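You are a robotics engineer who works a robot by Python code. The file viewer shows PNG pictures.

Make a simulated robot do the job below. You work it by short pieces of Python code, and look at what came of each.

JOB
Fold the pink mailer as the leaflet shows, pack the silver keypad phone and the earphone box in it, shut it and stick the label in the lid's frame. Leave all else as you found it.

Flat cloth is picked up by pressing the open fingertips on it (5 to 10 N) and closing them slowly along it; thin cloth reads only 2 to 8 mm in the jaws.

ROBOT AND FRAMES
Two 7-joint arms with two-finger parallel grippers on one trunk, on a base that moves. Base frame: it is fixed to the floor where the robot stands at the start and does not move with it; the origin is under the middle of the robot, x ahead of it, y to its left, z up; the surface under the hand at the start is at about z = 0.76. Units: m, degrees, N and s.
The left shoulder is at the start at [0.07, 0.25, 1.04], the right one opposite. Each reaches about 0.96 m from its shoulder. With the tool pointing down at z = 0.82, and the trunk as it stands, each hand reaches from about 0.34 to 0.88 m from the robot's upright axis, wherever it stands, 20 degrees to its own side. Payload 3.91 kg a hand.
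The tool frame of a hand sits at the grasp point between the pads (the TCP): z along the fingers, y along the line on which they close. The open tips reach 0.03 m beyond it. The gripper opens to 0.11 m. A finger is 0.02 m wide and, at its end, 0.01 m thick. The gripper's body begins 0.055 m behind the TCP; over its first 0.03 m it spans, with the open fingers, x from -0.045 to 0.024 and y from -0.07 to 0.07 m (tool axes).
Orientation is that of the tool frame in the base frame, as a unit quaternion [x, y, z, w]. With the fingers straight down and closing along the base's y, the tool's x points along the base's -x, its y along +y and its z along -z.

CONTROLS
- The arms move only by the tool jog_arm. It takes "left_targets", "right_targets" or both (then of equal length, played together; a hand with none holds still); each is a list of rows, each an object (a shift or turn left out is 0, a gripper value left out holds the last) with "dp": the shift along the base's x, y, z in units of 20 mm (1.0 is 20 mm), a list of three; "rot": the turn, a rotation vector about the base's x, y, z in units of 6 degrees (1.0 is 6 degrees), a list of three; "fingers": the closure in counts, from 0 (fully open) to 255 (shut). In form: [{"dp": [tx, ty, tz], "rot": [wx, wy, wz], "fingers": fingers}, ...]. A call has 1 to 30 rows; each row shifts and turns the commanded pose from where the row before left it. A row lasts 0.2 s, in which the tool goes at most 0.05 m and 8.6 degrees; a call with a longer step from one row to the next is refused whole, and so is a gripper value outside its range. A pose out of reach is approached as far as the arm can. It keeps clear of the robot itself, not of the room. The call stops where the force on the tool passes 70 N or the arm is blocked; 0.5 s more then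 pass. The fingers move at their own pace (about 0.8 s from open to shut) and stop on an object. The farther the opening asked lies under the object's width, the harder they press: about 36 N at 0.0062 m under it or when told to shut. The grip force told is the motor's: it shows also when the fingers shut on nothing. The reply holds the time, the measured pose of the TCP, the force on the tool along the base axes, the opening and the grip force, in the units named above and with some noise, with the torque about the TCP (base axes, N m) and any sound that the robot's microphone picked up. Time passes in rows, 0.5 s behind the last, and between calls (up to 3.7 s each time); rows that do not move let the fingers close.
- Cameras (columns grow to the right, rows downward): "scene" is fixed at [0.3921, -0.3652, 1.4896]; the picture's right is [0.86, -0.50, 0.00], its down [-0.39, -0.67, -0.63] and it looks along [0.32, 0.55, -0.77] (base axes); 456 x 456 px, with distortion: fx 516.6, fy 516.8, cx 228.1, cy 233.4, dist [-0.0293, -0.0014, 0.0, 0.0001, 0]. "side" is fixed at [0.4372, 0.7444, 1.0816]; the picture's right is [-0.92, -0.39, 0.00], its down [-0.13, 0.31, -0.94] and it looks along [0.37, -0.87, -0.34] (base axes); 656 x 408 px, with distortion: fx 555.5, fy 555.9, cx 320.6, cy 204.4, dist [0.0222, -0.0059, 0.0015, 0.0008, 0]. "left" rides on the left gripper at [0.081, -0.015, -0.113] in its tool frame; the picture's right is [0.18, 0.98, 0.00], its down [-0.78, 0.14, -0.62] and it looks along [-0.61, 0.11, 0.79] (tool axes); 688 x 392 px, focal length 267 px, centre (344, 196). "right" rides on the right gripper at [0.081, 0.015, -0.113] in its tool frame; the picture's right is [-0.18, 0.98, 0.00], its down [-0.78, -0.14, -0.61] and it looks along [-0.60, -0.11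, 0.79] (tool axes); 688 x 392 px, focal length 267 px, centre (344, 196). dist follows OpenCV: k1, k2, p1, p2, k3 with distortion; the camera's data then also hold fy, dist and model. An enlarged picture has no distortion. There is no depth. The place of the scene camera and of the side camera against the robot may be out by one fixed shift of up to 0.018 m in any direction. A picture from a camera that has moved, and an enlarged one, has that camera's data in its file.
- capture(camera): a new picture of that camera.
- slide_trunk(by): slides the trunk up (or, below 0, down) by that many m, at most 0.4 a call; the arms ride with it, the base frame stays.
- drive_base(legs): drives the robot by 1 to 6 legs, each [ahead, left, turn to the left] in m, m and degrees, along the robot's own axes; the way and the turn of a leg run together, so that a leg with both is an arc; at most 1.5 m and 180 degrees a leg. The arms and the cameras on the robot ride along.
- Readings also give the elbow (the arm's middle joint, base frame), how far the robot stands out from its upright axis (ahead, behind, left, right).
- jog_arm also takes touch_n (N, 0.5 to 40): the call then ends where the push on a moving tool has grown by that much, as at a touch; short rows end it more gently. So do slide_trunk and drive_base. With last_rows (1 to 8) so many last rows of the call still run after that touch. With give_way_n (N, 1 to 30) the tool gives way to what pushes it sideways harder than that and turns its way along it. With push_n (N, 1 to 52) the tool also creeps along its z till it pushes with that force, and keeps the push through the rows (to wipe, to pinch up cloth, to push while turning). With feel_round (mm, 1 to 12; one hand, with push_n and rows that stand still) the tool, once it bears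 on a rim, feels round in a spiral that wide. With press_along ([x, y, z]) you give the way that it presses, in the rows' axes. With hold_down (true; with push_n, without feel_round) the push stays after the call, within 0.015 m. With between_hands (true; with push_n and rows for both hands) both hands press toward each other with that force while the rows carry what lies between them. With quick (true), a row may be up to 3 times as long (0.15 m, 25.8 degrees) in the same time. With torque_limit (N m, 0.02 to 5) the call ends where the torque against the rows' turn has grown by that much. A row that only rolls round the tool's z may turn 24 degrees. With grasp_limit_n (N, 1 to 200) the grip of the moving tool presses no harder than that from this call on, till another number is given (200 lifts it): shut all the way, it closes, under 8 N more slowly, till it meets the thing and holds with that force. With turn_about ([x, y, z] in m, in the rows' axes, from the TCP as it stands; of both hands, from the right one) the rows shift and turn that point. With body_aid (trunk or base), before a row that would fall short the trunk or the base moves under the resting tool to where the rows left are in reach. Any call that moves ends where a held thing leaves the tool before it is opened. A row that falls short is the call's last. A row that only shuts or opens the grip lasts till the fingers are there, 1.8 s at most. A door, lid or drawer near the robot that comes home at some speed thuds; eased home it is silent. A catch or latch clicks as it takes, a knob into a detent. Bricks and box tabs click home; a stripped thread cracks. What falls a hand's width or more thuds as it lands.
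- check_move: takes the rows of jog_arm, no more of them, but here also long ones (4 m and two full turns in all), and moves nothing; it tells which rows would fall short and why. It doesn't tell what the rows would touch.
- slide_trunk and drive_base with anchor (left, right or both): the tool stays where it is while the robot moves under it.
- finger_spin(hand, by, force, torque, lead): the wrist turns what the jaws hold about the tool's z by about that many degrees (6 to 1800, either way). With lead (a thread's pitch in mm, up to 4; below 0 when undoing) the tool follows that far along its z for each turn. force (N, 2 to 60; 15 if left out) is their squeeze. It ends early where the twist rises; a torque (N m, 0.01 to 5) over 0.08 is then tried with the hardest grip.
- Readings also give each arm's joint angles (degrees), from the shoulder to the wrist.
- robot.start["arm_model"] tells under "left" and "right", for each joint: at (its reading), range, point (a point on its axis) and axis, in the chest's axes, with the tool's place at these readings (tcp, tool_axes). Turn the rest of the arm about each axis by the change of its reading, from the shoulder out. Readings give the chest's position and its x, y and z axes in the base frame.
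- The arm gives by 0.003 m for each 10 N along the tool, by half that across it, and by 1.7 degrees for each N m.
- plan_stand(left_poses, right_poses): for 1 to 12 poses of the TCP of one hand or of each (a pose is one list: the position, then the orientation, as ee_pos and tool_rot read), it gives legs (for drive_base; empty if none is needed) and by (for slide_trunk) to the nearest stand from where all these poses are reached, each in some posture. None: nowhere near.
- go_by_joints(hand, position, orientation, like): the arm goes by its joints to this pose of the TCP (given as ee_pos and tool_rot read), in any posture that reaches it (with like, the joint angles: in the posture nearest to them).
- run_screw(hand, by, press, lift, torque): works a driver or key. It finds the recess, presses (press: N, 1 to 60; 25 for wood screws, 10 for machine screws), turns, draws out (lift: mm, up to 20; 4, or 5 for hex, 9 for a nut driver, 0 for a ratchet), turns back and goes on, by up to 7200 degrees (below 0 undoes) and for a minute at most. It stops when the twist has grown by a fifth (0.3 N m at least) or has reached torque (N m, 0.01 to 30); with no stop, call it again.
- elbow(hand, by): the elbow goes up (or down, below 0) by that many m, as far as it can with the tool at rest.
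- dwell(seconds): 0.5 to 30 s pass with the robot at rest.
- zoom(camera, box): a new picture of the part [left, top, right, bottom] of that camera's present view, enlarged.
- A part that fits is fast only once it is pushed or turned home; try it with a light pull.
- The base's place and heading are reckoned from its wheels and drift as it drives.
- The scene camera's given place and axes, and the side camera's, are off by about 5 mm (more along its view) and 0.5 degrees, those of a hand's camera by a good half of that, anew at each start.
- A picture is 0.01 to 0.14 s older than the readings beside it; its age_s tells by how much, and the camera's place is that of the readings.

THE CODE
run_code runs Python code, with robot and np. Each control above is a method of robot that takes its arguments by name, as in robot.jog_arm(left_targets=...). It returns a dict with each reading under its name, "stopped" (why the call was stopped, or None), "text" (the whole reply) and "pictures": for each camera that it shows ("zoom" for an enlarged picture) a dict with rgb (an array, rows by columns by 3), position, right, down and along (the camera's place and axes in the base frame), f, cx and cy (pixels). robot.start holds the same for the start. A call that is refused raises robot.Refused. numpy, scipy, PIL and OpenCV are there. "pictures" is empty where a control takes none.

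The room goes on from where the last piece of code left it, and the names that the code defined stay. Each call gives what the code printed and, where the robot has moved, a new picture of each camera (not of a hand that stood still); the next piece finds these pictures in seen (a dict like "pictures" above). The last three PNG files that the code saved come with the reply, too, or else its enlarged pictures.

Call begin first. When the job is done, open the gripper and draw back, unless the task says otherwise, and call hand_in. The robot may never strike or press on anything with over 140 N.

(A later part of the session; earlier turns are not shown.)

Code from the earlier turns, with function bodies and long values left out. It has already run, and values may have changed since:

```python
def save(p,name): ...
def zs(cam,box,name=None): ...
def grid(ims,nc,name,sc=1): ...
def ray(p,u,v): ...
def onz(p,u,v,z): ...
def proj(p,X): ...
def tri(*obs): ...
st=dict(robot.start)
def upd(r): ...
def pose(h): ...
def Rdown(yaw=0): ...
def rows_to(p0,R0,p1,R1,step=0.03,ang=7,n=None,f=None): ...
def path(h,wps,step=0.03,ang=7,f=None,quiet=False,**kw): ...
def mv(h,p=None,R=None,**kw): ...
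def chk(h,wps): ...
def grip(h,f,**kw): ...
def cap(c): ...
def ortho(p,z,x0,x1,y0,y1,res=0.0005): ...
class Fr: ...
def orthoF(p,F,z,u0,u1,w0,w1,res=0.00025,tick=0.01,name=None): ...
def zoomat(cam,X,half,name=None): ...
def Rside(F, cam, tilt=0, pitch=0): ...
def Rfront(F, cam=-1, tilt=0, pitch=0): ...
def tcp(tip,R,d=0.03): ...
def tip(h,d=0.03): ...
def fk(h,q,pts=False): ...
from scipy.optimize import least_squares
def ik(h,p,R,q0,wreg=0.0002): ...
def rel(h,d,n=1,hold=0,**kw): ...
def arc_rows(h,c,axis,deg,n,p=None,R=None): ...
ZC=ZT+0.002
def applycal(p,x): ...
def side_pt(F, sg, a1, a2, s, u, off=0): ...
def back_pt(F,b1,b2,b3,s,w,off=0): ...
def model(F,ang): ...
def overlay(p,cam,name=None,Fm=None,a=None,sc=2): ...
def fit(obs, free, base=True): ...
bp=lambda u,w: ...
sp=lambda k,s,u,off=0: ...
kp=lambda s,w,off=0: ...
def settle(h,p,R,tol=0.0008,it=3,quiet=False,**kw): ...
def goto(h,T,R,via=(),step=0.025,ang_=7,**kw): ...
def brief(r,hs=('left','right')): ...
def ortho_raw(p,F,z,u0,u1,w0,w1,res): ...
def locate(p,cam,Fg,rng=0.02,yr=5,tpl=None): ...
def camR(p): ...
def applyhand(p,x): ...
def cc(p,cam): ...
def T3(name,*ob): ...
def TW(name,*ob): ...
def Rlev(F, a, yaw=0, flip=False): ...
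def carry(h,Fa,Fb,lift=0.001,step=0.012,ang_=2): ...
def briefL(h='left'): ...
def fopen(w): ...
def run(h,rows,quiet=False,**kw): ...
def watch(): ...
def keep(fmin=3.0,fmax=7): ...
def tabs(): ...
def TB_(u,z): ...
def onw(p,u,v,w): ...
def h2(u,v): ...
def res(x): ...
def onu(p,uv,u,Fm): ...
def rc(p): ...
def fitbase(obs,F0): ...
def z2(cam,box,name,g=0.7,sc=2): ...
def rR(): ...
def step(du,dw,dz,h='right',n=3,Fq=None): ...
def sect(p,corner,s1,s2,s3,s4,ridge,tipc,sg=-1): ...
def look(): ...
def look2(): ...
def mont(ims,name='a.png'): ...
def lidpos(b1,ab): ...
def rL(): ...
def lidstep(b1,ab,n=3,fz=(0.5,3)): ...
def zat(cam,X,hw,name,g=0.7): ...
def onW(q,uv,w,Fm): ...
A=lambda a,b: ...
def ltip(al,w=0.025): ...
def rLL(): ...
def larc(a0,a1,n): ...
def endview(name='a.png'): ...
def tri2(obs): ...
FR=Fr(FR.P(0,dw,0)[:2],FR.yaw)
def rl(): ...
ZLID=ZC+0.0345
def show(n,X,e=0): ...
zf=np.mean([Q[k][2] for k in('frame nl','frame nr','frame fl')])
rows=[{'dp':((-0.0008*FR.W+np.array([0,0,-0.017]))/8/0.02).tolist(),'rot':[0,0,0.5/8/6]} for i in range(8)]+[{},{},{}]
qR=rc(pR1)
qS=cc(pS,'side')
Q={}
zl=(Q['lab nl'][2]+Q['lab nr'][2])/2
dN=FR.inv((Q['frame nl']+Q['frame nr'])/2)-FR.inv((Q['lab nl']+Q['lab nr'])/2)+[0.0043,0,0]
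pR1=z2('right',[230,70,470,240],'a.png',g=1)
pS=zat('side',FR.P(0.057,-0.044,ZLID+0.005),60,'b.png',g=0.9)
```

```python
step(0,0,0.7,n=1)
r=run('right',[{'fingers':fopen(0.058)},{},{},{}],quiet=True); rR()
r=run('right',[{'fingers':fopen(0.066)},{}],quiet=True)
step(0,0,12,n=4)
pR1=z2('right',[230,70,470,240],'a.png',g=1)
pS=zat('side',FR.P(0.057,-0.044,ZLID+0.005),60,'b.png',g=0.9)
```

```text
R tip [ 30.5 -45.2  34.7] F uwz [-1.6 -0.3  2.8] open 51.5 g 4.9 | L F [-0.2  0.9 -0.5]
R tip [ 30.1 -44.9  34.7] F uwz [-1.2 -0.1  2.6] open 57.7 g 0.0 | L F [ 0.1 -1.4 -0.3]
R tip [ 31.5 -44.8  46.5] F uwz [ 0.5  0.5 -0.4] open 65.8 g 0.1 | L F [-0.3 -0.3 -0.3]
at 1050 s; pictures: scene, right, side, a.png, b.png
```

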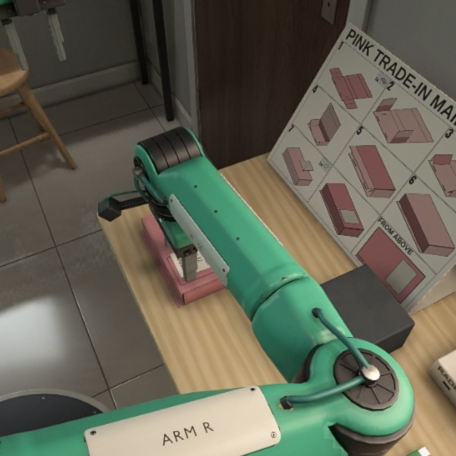

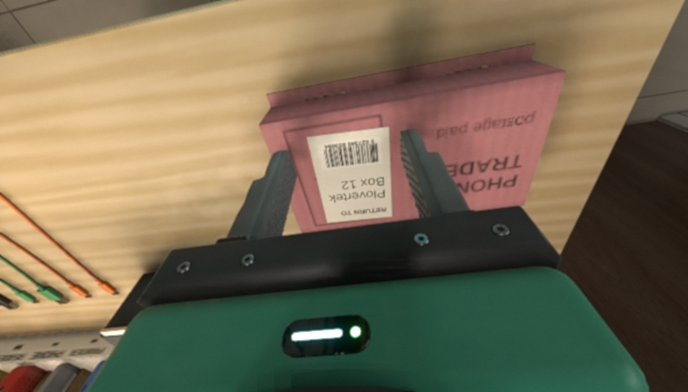

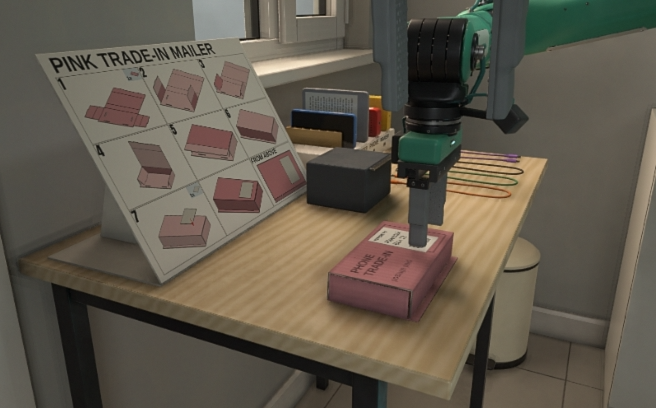

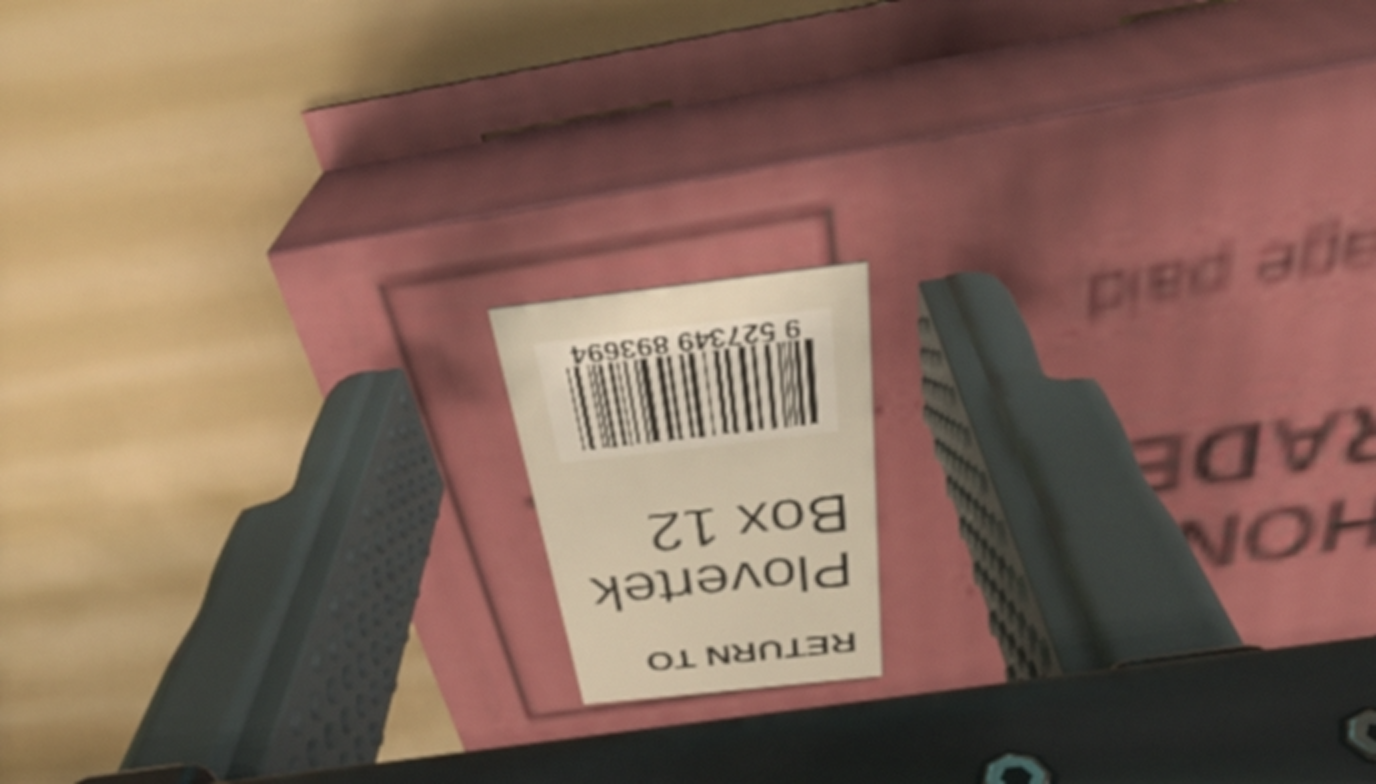

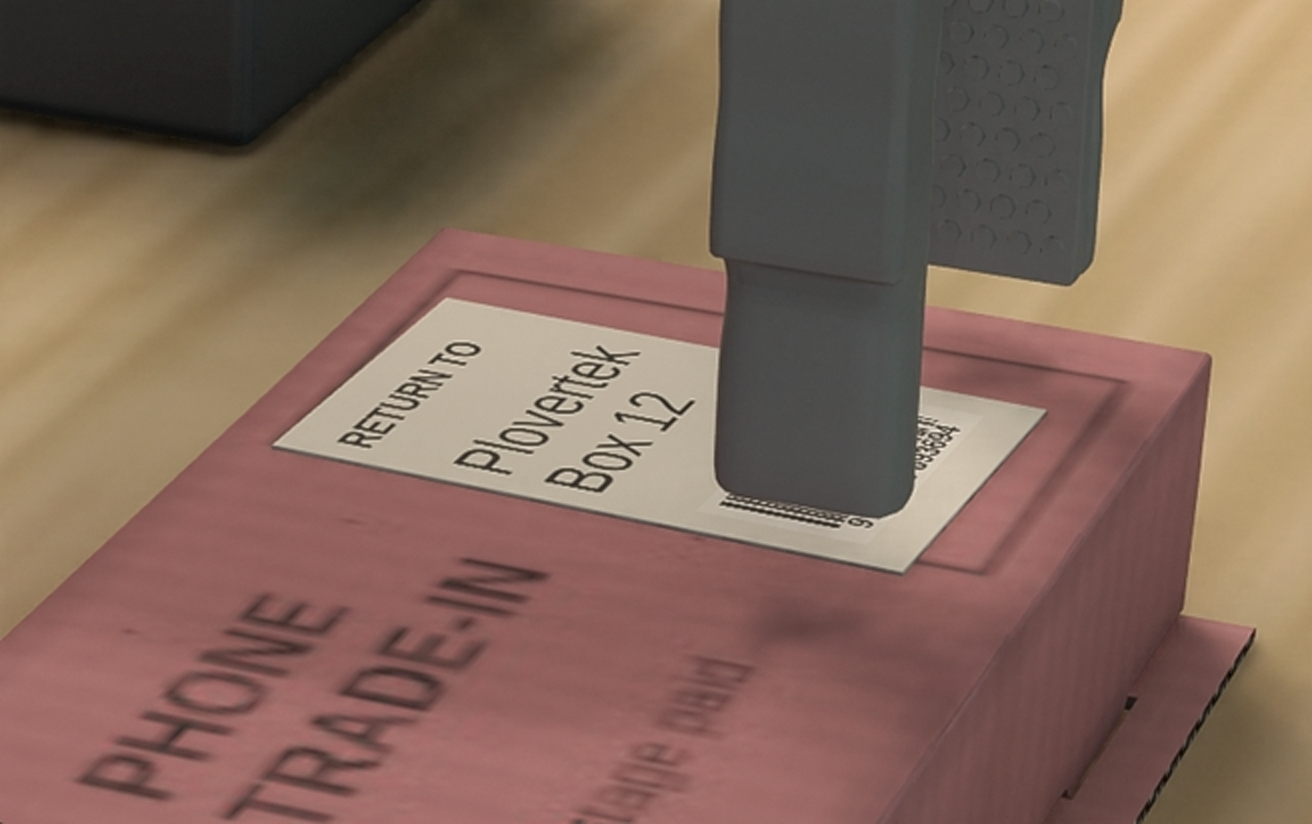

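```python
qR=rc(pR1)
def meas(q,fr,lab,zf=ZC+0.0338):
    A={k:onz(q,*h2(*v),zf) for k,v in fr.items()}; B={k:onz(q,*h2(*v),zf+0.0005) for k,v in lab.items()}
    def fitrect(P,L,W):
        loc={'nl':(-L/2,W/2),'nr':(-L/2,-W/2),'fl':(L/2,W/2),'fr':(L/2,-W/2)}
        def res(x):
            Fm=Fr([x[0],x[1]],x[2]); return np.concatenate([(Fm.P(*loc[k],0)-P[k])[:2]*1e3 for k in P])
        c=np.mean(list(P.values()),0); s=least_squares(res,[c[0],c[1],FR.yaw],x_scale=[.001,.001,1]); return Fr(s.x[:2],s.x[2]),np.abs(s.fun).max()
    Ff,e1=fitrect(A,0.0836,0.061); Fl,e2=fitrect(B,0.0752,0.052)
    print('frame centre',(FR.inv(Ff.o)*1e3).round(1)[:2],'yaw',round(Ff.yaw-FR.yaw,2),'res',round(e1,1),'| label in frame',(Ff.inv(Fl.o)*1e3).round(1)[:2],'yaw',round(Fl.yaw-Ff.yaw,2),'res',round(e2,1))
    print({k:(Ff.inv(v)*1e3).round(1)[:2].tolist() for k,v in B.items()},{k:(Ff.inv(v)*1e3).round(1)[:2].tolist() for k,v in A.items()})
    return Ff,Fl
Ff,Fl=meas(qR,dict(nl=(830,210),nr=(384,288),fr=(531,716)),dict(nl=(868,262),nr=(488,309),fr=(585,705),fl=(882,676)))
```

```text
Traceback (most recent call last):
  File "code164", line 13, in <module>
    Ff,Fl=meas(qR,dict(nl=(830,210),nr=(384,288),fr=(531,716)),dict(nl=(868,262),nr=(488,309),fr=(585,705),fl=(882,676)))
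          ~~~~^^^^^^^^^^^^^^^^^^^^^^^^^^^^^^^^^^^^^^^^^^^^^^^^^^^^^^^^^^^^^^^^^^^^^^^^^^^^^^^^^^^^^^^^^^^^^^^^^^^^^^^^^^^
  File "code164", line 10, in meas
    print('frame centre',(FR.inv(Ff.o)*1e3).round(1)[:2],'yaw',round(Ff.yaw-FR.yaw,2),'res',round(e1,1),'| label in frame',(Ff.inv(Fl.o)*1e3).round(1)[:2],'yaw',round(Fl.yaw-Ff.yaw,2),'res',round(e2,1))
                          ~~~~~~^^^^^^
  File "code8", line 7, in inv
    def inv(s,X): d=np.array(X)-np.array([s.o[0],s.o[1],0]); return np.array([d@s.U,d@s.W,d[2]])
                    ~~~~~~~~~~~^~~~~~~~~~~~~~~~~~~~~~~~~~~~
ValueError: operands could not be broadcast together with shapes (2,) (3,)
at 1050 s; pictures: none, as the robot has not moved
```

```python
def meas(q,fr,lab,zf=ZC+0.0338):
    A={k:onz(q,*h2(*v),zf) for k,v in fr.items()}; B={k:onz(q,*h2(*v),zf+0.0005) for k,v in lab.items()}
    def fitrect(P,L,W):
        loc={'nl':(-L/2,W/2),'nr':(-L/2,-W/2),'fl':(L/2,W/2),'fr':(L/2,-W/2)}
        def res(x):
            Fm=Fr([x[0],x[1]],x[2]); return np.concatenate([(Fm.P(*loc[k],0)-P[k])[:2]*1e3 for k in P])
        c=np.mean(list(P.values()),0); s=least_squares(res,[c[0],c[1],FR.yaw],x_scale=[.001,.001,1]); return Fr(s.x[:2],s.x[2]),np.abs(s.fun).max()
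    Ff,e1=fitrect(A,0.0836,0.061); Fl,e2=fitrect(B,0.0752,0.052)
    print('frame centre',(FR.inv(Ff.P(0,0,0))*1e3).round(1)[:2],'yaw',round(Ff.yaw-FR.yaw,2),'res',round(e1,1),'| label in frame',(Ff.inv(Fl.P(0,0,0))*1e3).round(1)[:2],'yaw',round(Fl.yaw-Ff.yaw,2),'res',round(e2,1))
    print({k:(Ff.inv(v)*1e3).round(1)[:2].tolist() for k,v in B.items()},{k:(Ff.inv(v)*1e3).round(1)[:2].tolist() for k,v in A.items()})
    return Ff,Fl
Ff,Fl=meas(qR,dict(nl=(830,210),nr=(384,288),fr=(531,716)),dict(nl=(868,262),nr=(488,309),fr=(585,705),fl=(882,676)))
```

```text
frame centre [ 56.9 -51.8] yaw 0.3 res 1.1 | label in frame [2.8 7.1] yaw -2.37 res 0.3
{'nl': [-33.5, 34.6], 'nr': [-35.9, -17.3], 'fr': [39.3, -20.1], 'fl': [41.5, 31.3]} {'nl': [-41.4, 30.3], 'nr': [-41.1, -30.6], 'fr': [40.7, -30.2]}
at 1050 s; pictures: none, as the robot has not moved
```

```python
FR=Fr(Ff.P(-0.0575,0.0445,0)[:2],Ff.yaw); F=FR
step(0,0,15,n=3)
grip('right',0,quiet=True)
Rn=Rfront(FR,-1,-5,0); yv=Rn.as_matrix()[:,1]; print(np.round([yv@FR.U,yv@FR.W,yv[2]],3),st['right_width'])
def padpos():
    p,R=pose('right'); M=R.as_matrix(); return p+0.03*M[:,2]+st['right_width']/2*M[:,1]
def rP(): 
    f=np.array(st['right_contact_force']); fl=np.array(st['left_contact_force'])
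    print('pad in frame',((Ff.inv(padpos())-[0,0,ZC])*1e3).round(1),'F',np.round([f@FR.U,f@FR.W,f[2]],1),'| L',np.round([fl@FR.U,fl@FR.W,fl[2]],1))
goto('right',Ff.P(0.0148,0.038,ZC+0.042)-st['right_width']/2*yv,Rn,via=[(Ff.P(0.0148,0.038,ZC+0.06)-st['right_width']/2*yv,Rn)],step=0.012,quiet=True); rP()
Rpress=Rside(FR,1,40,0)
grip('left',255,grasp_limit_n=10,quiet=True)
goto('left',FR.P(0.055,0.056,ZC+0.046),Rpress,via=[(FR.P(0.055,0.12,ZC+0.12),Rpress),(FR.P(0.055,0.06,ZC+0.06),Rpress)],quiet=True); rLL()
pR1=z2('right',[280,60,560,220],'a.png',g=1)
```

```text
R tip [ 31.4 -37.7  62.1] F uwz [-0.9  0.2 -0.6] open 65.8 g 0.1 | L F [0.3 0.1 0.1]
[-0.     0.996  0.087] 0.1098
pad in frame [15.5 39.4 41.8] F [-0.5  0.6 -0.3] | L [ 0.1 -1.9 -0.4]
L tip [54.2 56.  45.6] F uwz [-0.6 -0.3  0.2] | R tip [ 72.6 -59.9  37.3] [-1.   0.6  0.6]
at 1064 s; pictures: scene, right, left, side, a.png
```

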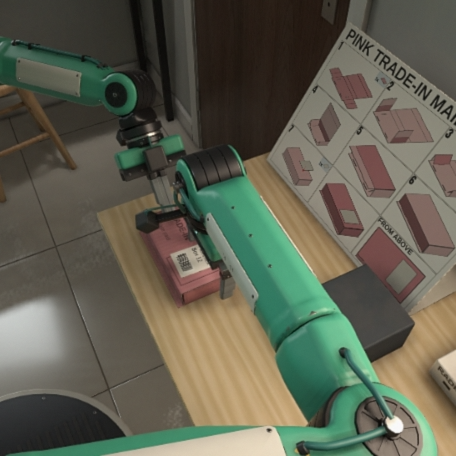

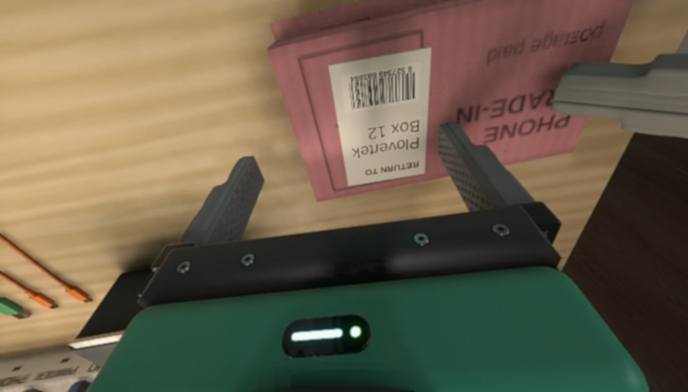

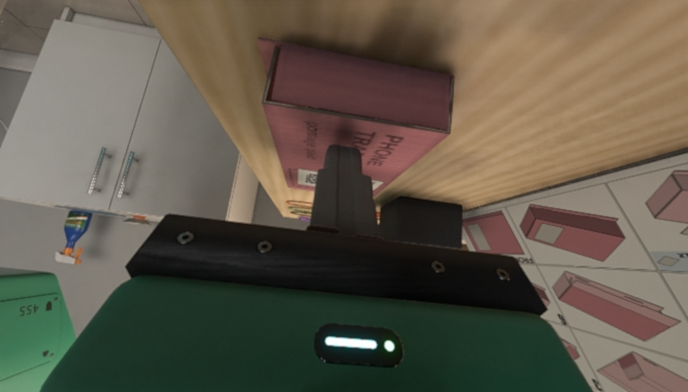

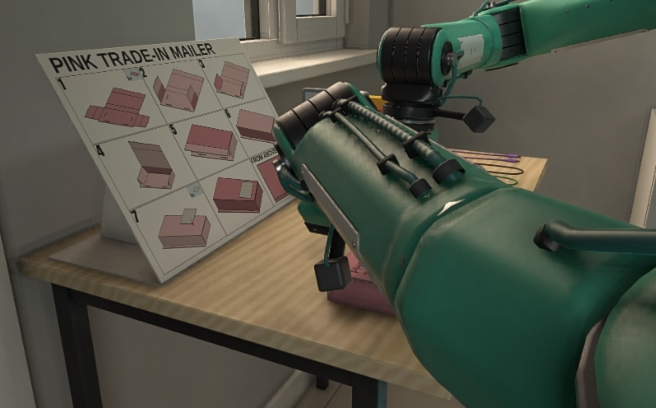

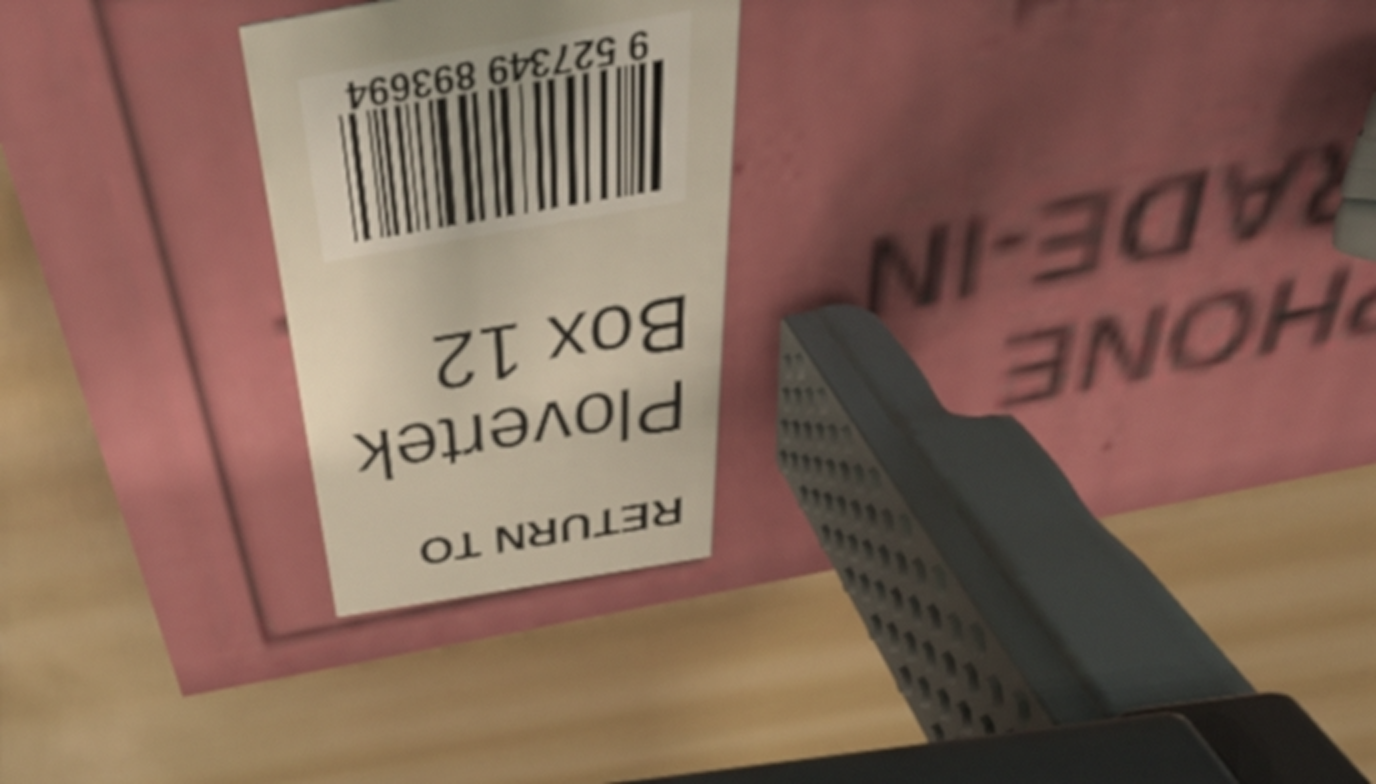

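```python
rel('left',[0,0,-0.003],n=3,hold=2,quiet=True)
for i in range(10):
    rel('left',[0,0,-0.0008],n=2,hold=3,quiet=True)
    if st['left_contact_force'][2]>5.5: break
rLL()
rel('right',-0.002*FR.W-0.0005*FR.U+[0,0,-0.005],n=4,hold=3,quiet=True); rP()
for i in range(8):
    rel('right',[0,0,-0.0007],n=2,hold=3,quiet=True); rP()
    if st['right_contact_force'][2]>1.5: break
pR1=z2('right',[255,20,560,205],'a.png',g=1)
```

```text
L tip [53.3 56.1 41.5] F uwz [ 1.  -0.4  6.3] | R tip [ 72.4 -60.1  37.3] [-0.4  0.2 -0.2]
pad in frame [13.9 36.4 36.9] F [ 0.2 -0.7  0.2] | L [ 1.4 -1.6  7. ]
pad in frame [14.  36.4 37. ] F [-0.1 -0.5 -0.3] | L [ 1.4 -0.4  7.8]
pad in frame [13.2 35.5 36. ] F [ 0.5 -0.4 -0.5] | L [ 1.6 -1.2  6.8]
pad in frame [14.7 36.7 35. ] F [ 0.1 -0.3 -0.6] | L [ 1.2 -0.8  6.6]
pad in frame [14.6 37.4 35.5] F [0.3 1.6 1.8] | L [ 0.9 -0.1  7.8]
at 1078 s; pictures: scene, right, left, side, a.png
```

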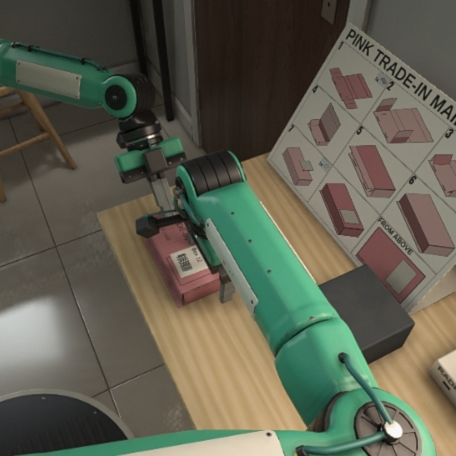

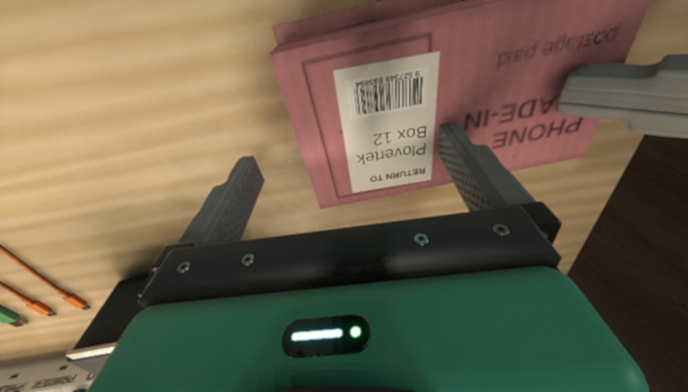

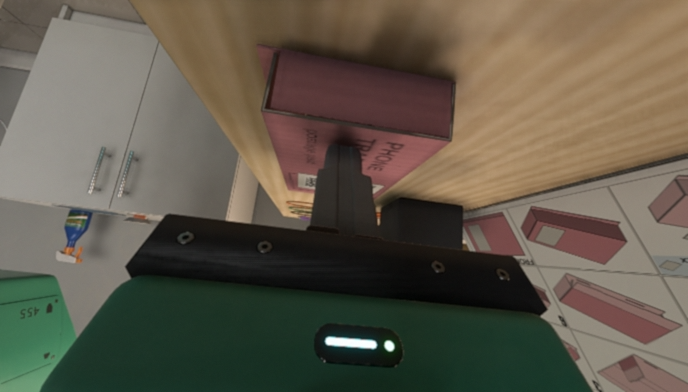

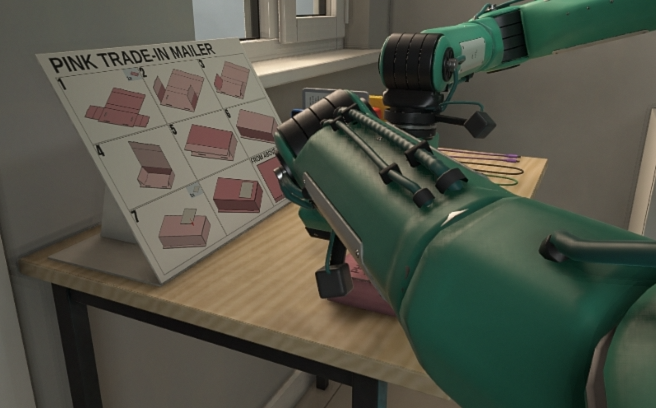

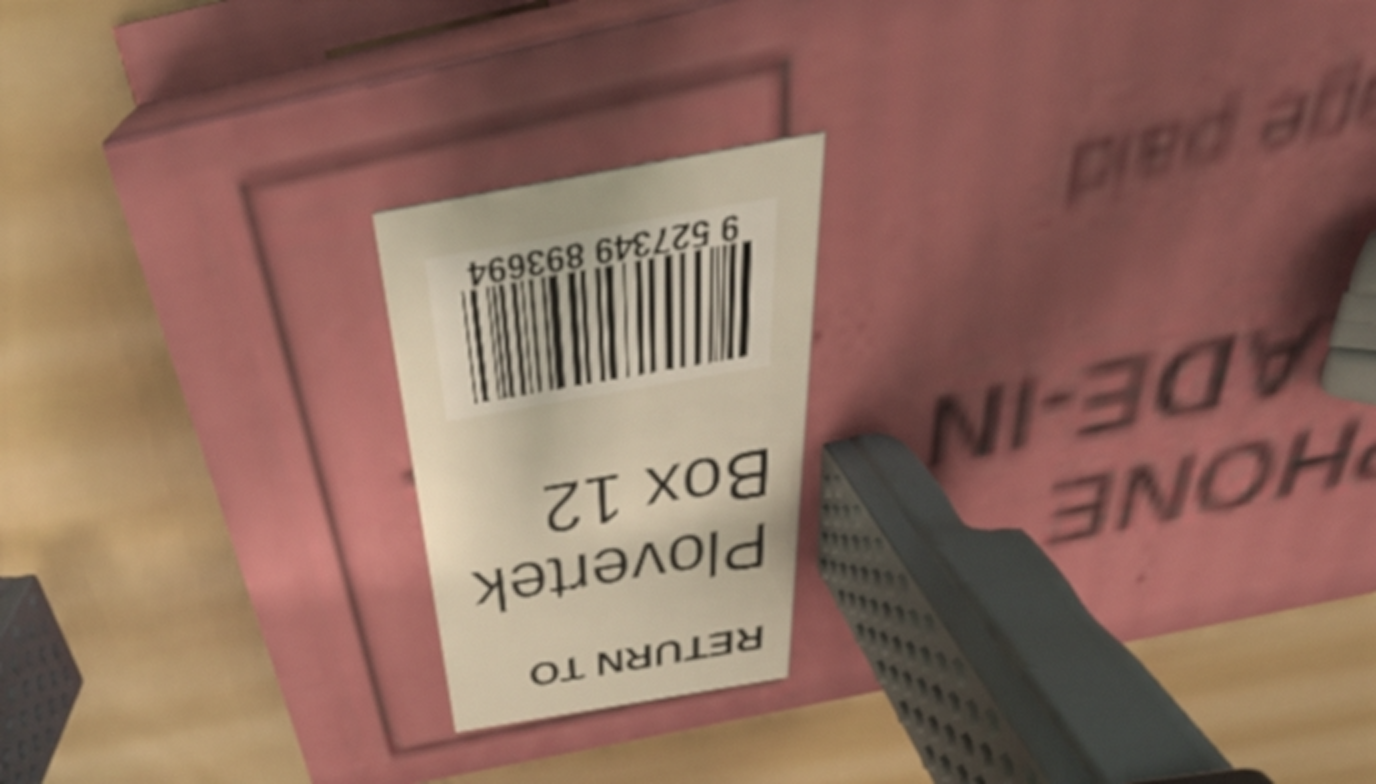

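```python
def slide(du,dw,n=4):
    f=st['right_contact_force'][2]
    dz=-0.0004 if f<0.8 else (0.0004 if f>3.2 else 0)
    rel('right',(du*FR.U+dw*FR.W)/1e3+[0,0,dz],n=n,hold=3,quiet=True); rP()
slide(-0.5,-2.5)
slide(-1.0,-2.5)
pR1=z2('right',[255,20,560,205],'a.png',g=1)
```

```text
pad in frame [14.  33.4 33.9] F [-0.7 -0.4  1.1] | L [ 0.6 -0.5  7.6]
pad in frame [11.7 31.5 35.4] F [-0.4 -0.5  2.4] | L [ 0.8 -1.1  7.1]
at 1081 s; pictures: scene, right, side, a.png
```

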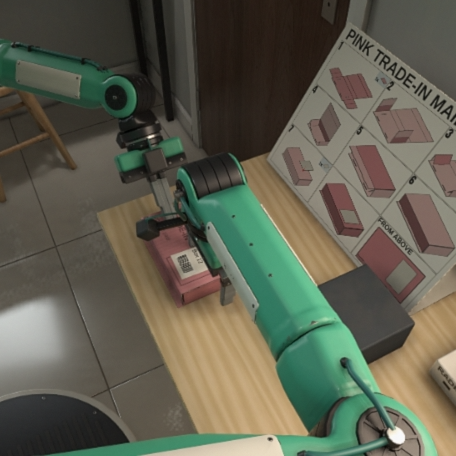

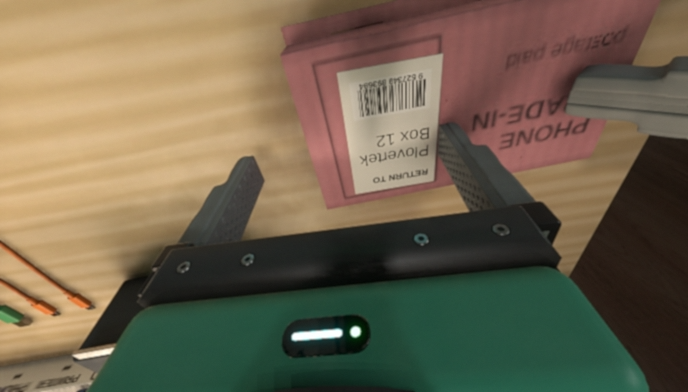

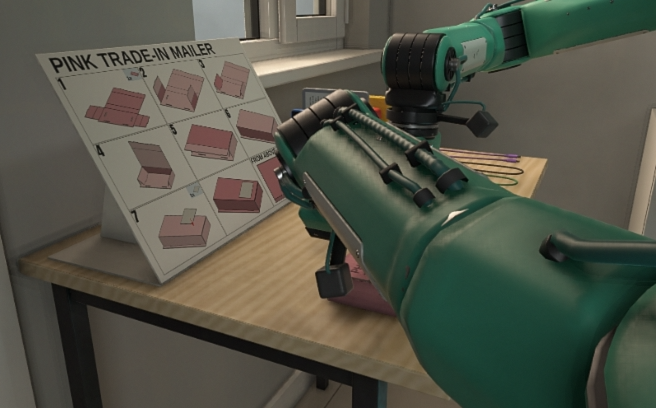

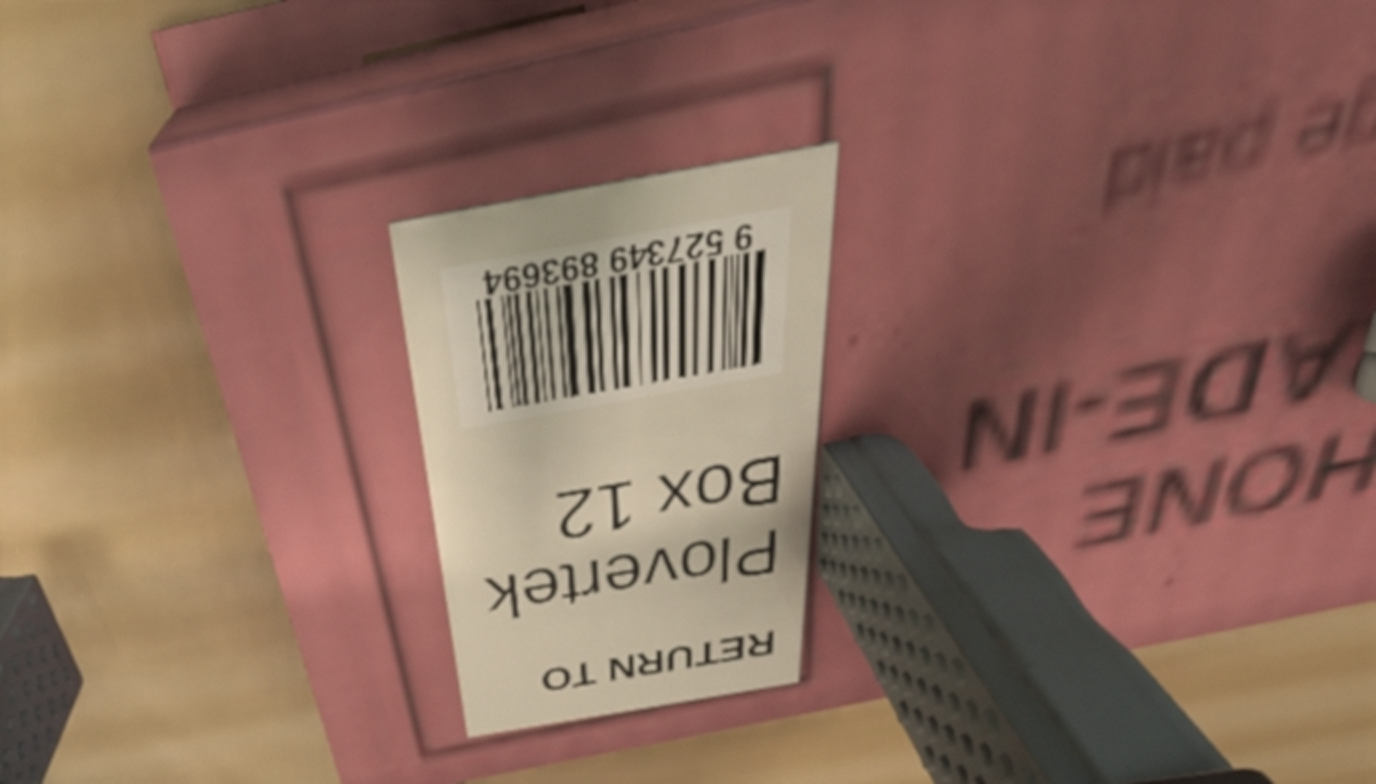

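```python
Ff,Fl=meas(rc(pR1),dict(nl=(829,67),nr=(286,191),fr=(426,755)),dict(nl=(838,141),nr=(389,223),fr=(469,738),fl=(799,681)))
slide(-2.2,-2.5)
pR1=z2('right',[255,20,560,205],'a.png',g=1)
```

```text
frame centre [ 58.4 -43.3] yaw 0.29 res 0.5 | label in frame [2.8 4.3] yaw -2.33 res 0.4
{'nl': [-34.1, 32.0], 'nr': [-36.2, -20.2], 'fr': [39.7, -23.2], 'fl': [41.7, 28.7]} {'nl': [-41.7, 31.0], 'nr': [-41.8, -31.0], 'fr': [41.7, -30.4]}
pad in frame [10.5 26.4 35.5] F [ 0.1 -0.2  2.3] | L [ 1.2 -0.   6.7]
at 1082 s; pictures: scene, side, a.png
```

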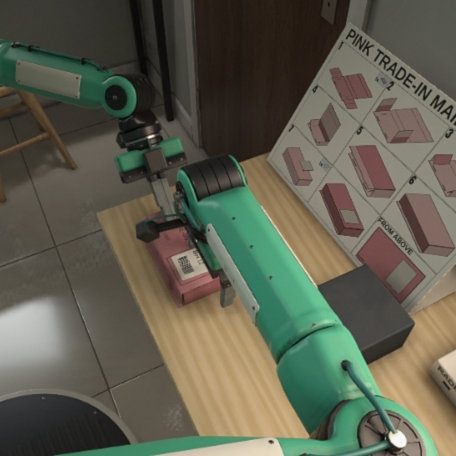

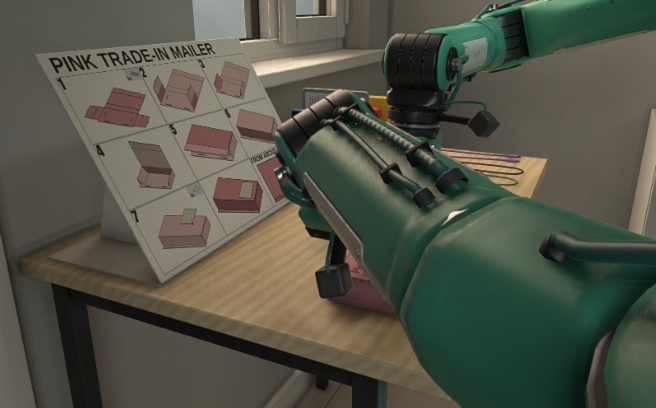

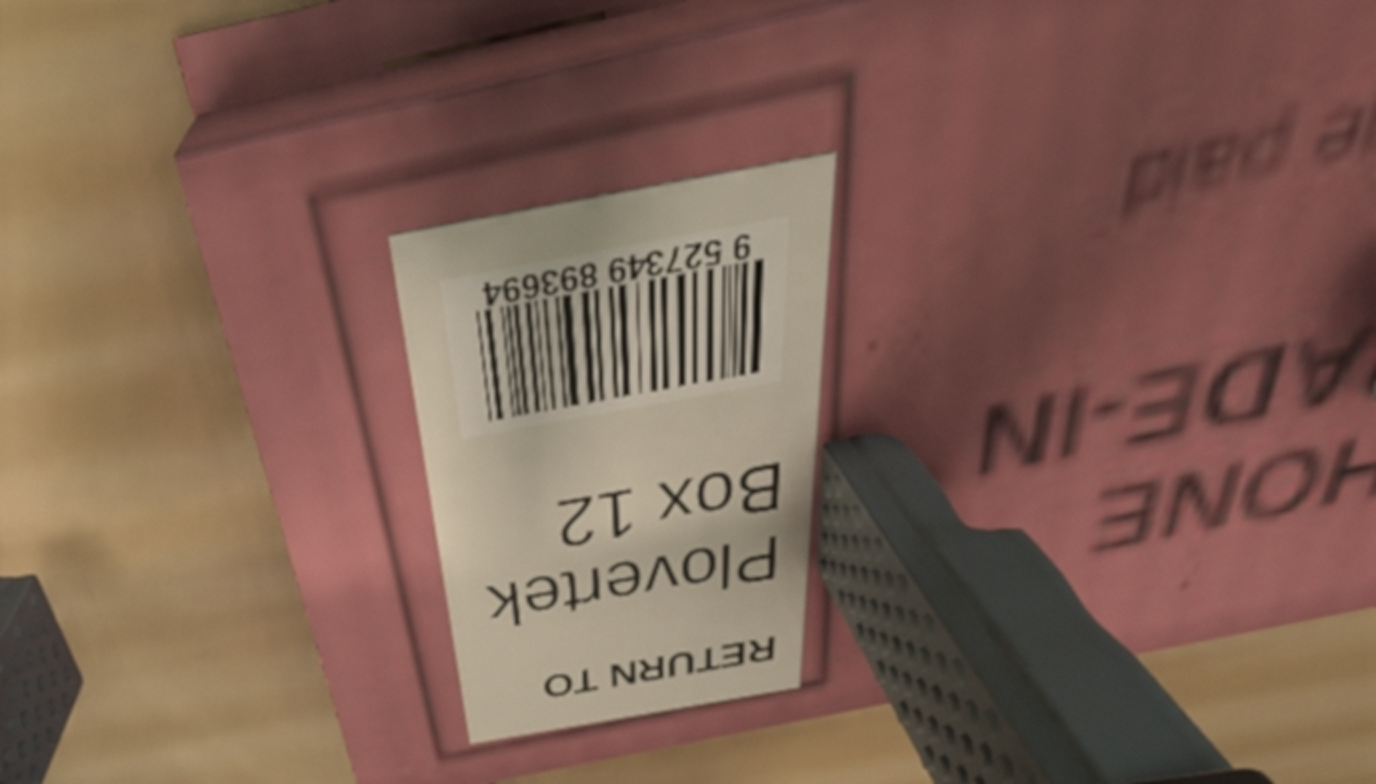

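```python
Ff,Fl=meas(rc(pR1),dict(nl=(851,76),nr=(310,197),fr=(443,758),fl=(824,681)),dict(nl=(836,152),nr=(388,236),fr=(472,745),fl=(800,686)))
rP()
slide(-3,1.5,n=3)
slide(-8,0,n=5)
slide(0,-2.5,n=4)
pR1=z2('right',[255,35,560,220],'a.png',g=1)
```

```text
frame centre [ 57.4 -44.1] yaw 0.2 res 0.7 | label in frame [2.7 1.8] yaw -1.88 res 0.4
{'nl': [-33.8, 28.9], 'nr': [-35.6, -22.8], 'fr': [39.4, -25.1], 'fl': [40.8, 26.1]} {'nl': [-41.1, 30.5], 'nr': [-41.3, -30.6], 'fr': [41.2, -29.9], 'fl': [41.2, 30.0]}
pad in frame [11.4 27.2 35.5] F [ 0.1 -0.2  2.3] | L [ 1.2 -0.   6.7]
pad in frame [ 7.4 29.7 35. ] F [ 0.9 -1.   1.2] | L [ 1.6 -0.7  7.7]
pad in frame [ 0.3 30.7 34.9] F [ 0.4 -1.   1.7] | L [ 1.  -0.   7.5]
pad in frame [ 1.  29.1 35.7] F [0.7 0.2 1.4] | L [ 0.9 -0.5  6.8]
at 1087 s; pictures: scene, right, side, a.png
```

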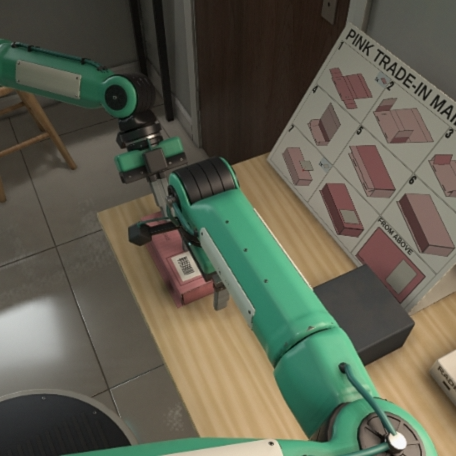

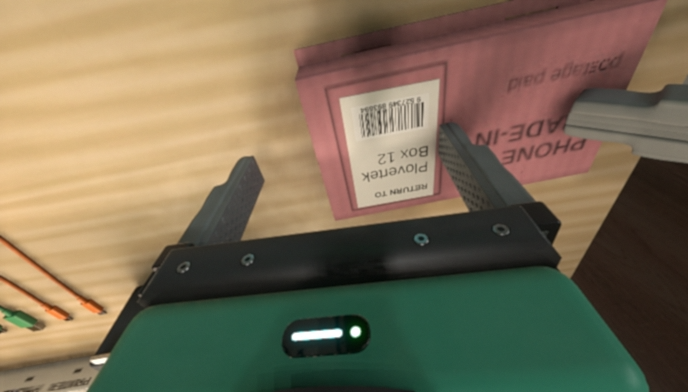

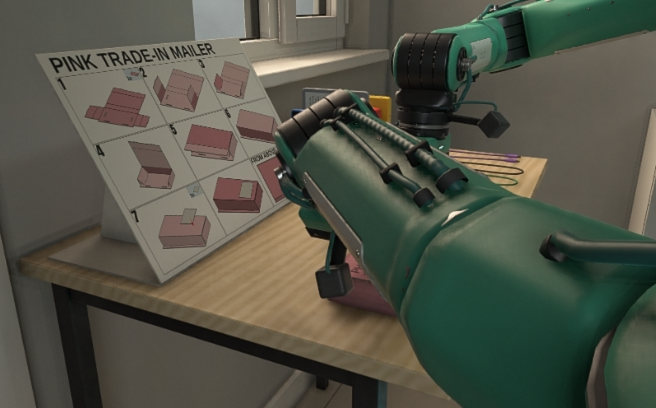

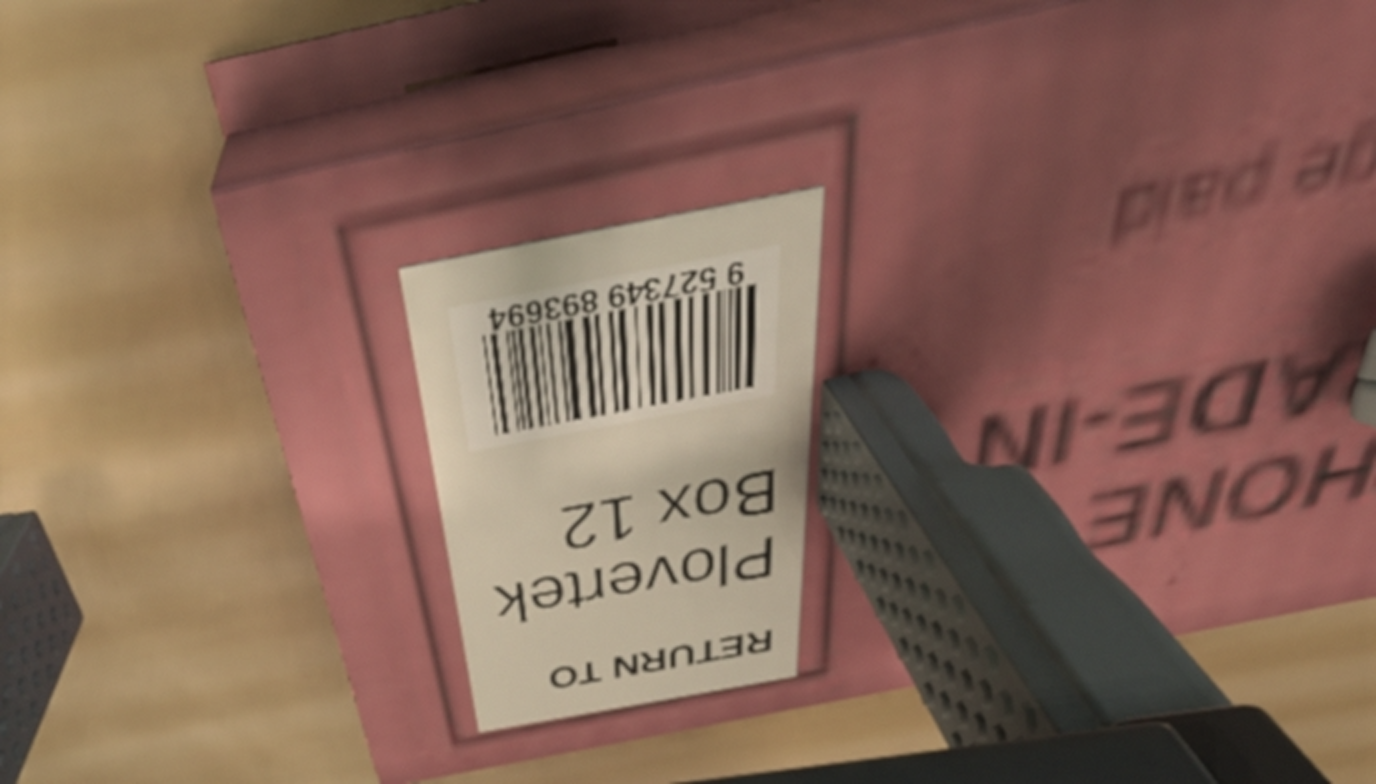

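```python
Ff,Fl=meas(rc(pR1),dict(nl=(853,118),nr=(340,230),fr=(457,742),fl=(826,669)),dict(nl=(824,186),nr=(398,268),fr=(479,733),fl=(796,676)))
rel('right',0.002*FR.W+[0,0,0.003],n=3,quiet=True)
rel('right',[0,0,0.027],n=4,quiet=True)
Rm=Rside(Ff,1,0,-5); ym=Rm.as_matrix()[:,1]; print(np.round([ym@FR.U,ym@FR.W,ym[2]],3))
hw=st['right_width']/2
Tm=Ff.P(0.0445,0.001,ZC+0.040)-hw*ym
r=chk('right',[(tcp(Tm+[0,0,0.025],Rm),Rm),(tcp(Tm,Rm),Rm)])
if 'every row' in r['text']:
    goto('right',Tm,Rm,via=[(Tm+[0,0,0.025],Rm)],step=0.012,ang_=6,quiet=True); rP()
    pR1=z2('right',[230,40,540,225],'a.png',g=1)
```

```text
frame centre [ 57.5 -43.6] yaw 0.1 res 0.7 | label in frame [2.7 0.3] yaw -1.39 res 0.1
{'nl': [-34.3, 27.3], 'nr': [-35.6, -24.8], 'fr': [39.8, -26.5], 'fl': [41.0, 25.3]} {'nl': [-41.1, 30.7], 'nr': [-41.3, -30.7], 'fr': [41.2, -30.3], 'fl': [41.2, 30.3]}
[0.996 0.002 0.087]
every row is in reach
pad in frame [43.1  2.3 37.7] F [-0.6 -0.4 -0.2] | L [-1.5  0.1  8. ]
at 1095 s; pictures: scene, right, side, a.png
```

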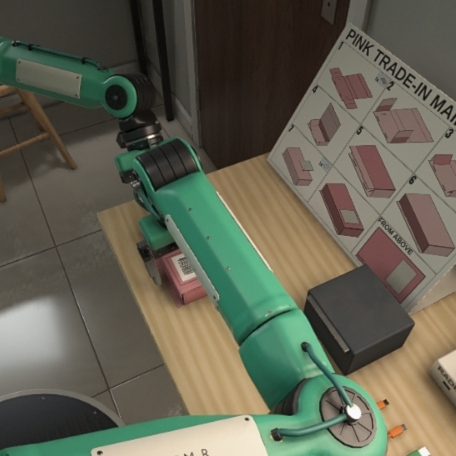

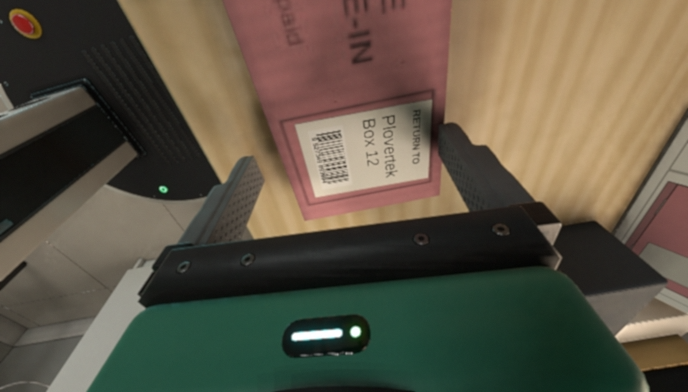

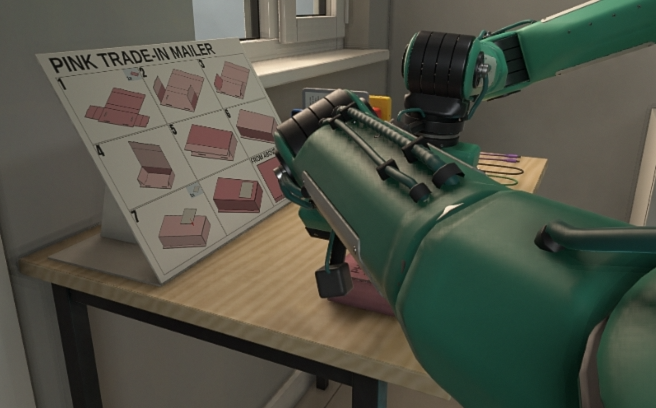

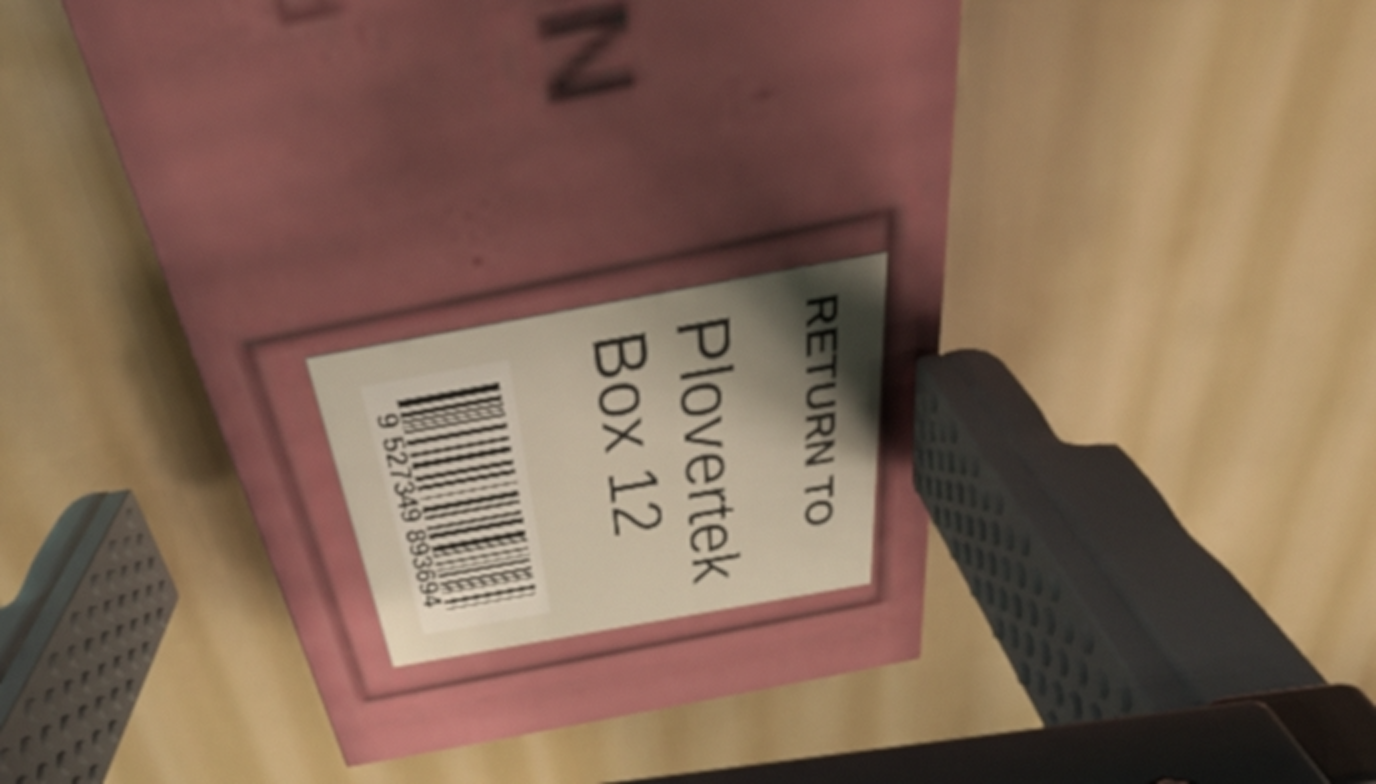

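```python
for i in range(9):
    rel('right',[0,0,-0.0007],n=2,hold=3,quiet=True); rP()
    if st['right_contact_force'][2]>1.3: break
pR1=z2('right',[230,40,540,225],'b.png',g=1)
slide(-4.0,0,n=5)
pR1=z2('right',[230,40,540,225],'a.png',g=1)
```

```text
pad in frame [43.   2.3 37.7] F [-0.1 -1.1  0.1] | L [-1.9  0.1  8.2]
pad in frame [44.1  0.6 35.8] F [-0.6 -0.   0.3] | L [-1.2  0.8  8.1]
pad in frame [44.9  0.5 35.4] F [-0.5  0.5 -0.6] | L [-1.8 -0.3  7.6]
pad in frame [42.6  1.8 35.3] F [ 0.3 -0.5  1.1] | L [-1.1  0.7  6.7]
pad in frame [42.7  2.4 34.3] F [-0.4 -0.6  1.2] | L [-0.7  0.5  7.3]
pad in frame [42.6  2.3 34.1] F [-0.5  1.5  1.2] | L [-0.8  0.9  6.5]
pad in frame [42.6  2.2 33.9] F [-1.6 -0.6  3.6] | L [-0.4  0.2  7.2]
pad in frame [39.8  0.9 34.5] F [-0.1  0.5  1.4] | L [-0.7 -0.4  7.1]
at 1104 s; pictures: scene, right, side, b.png, a.png
```

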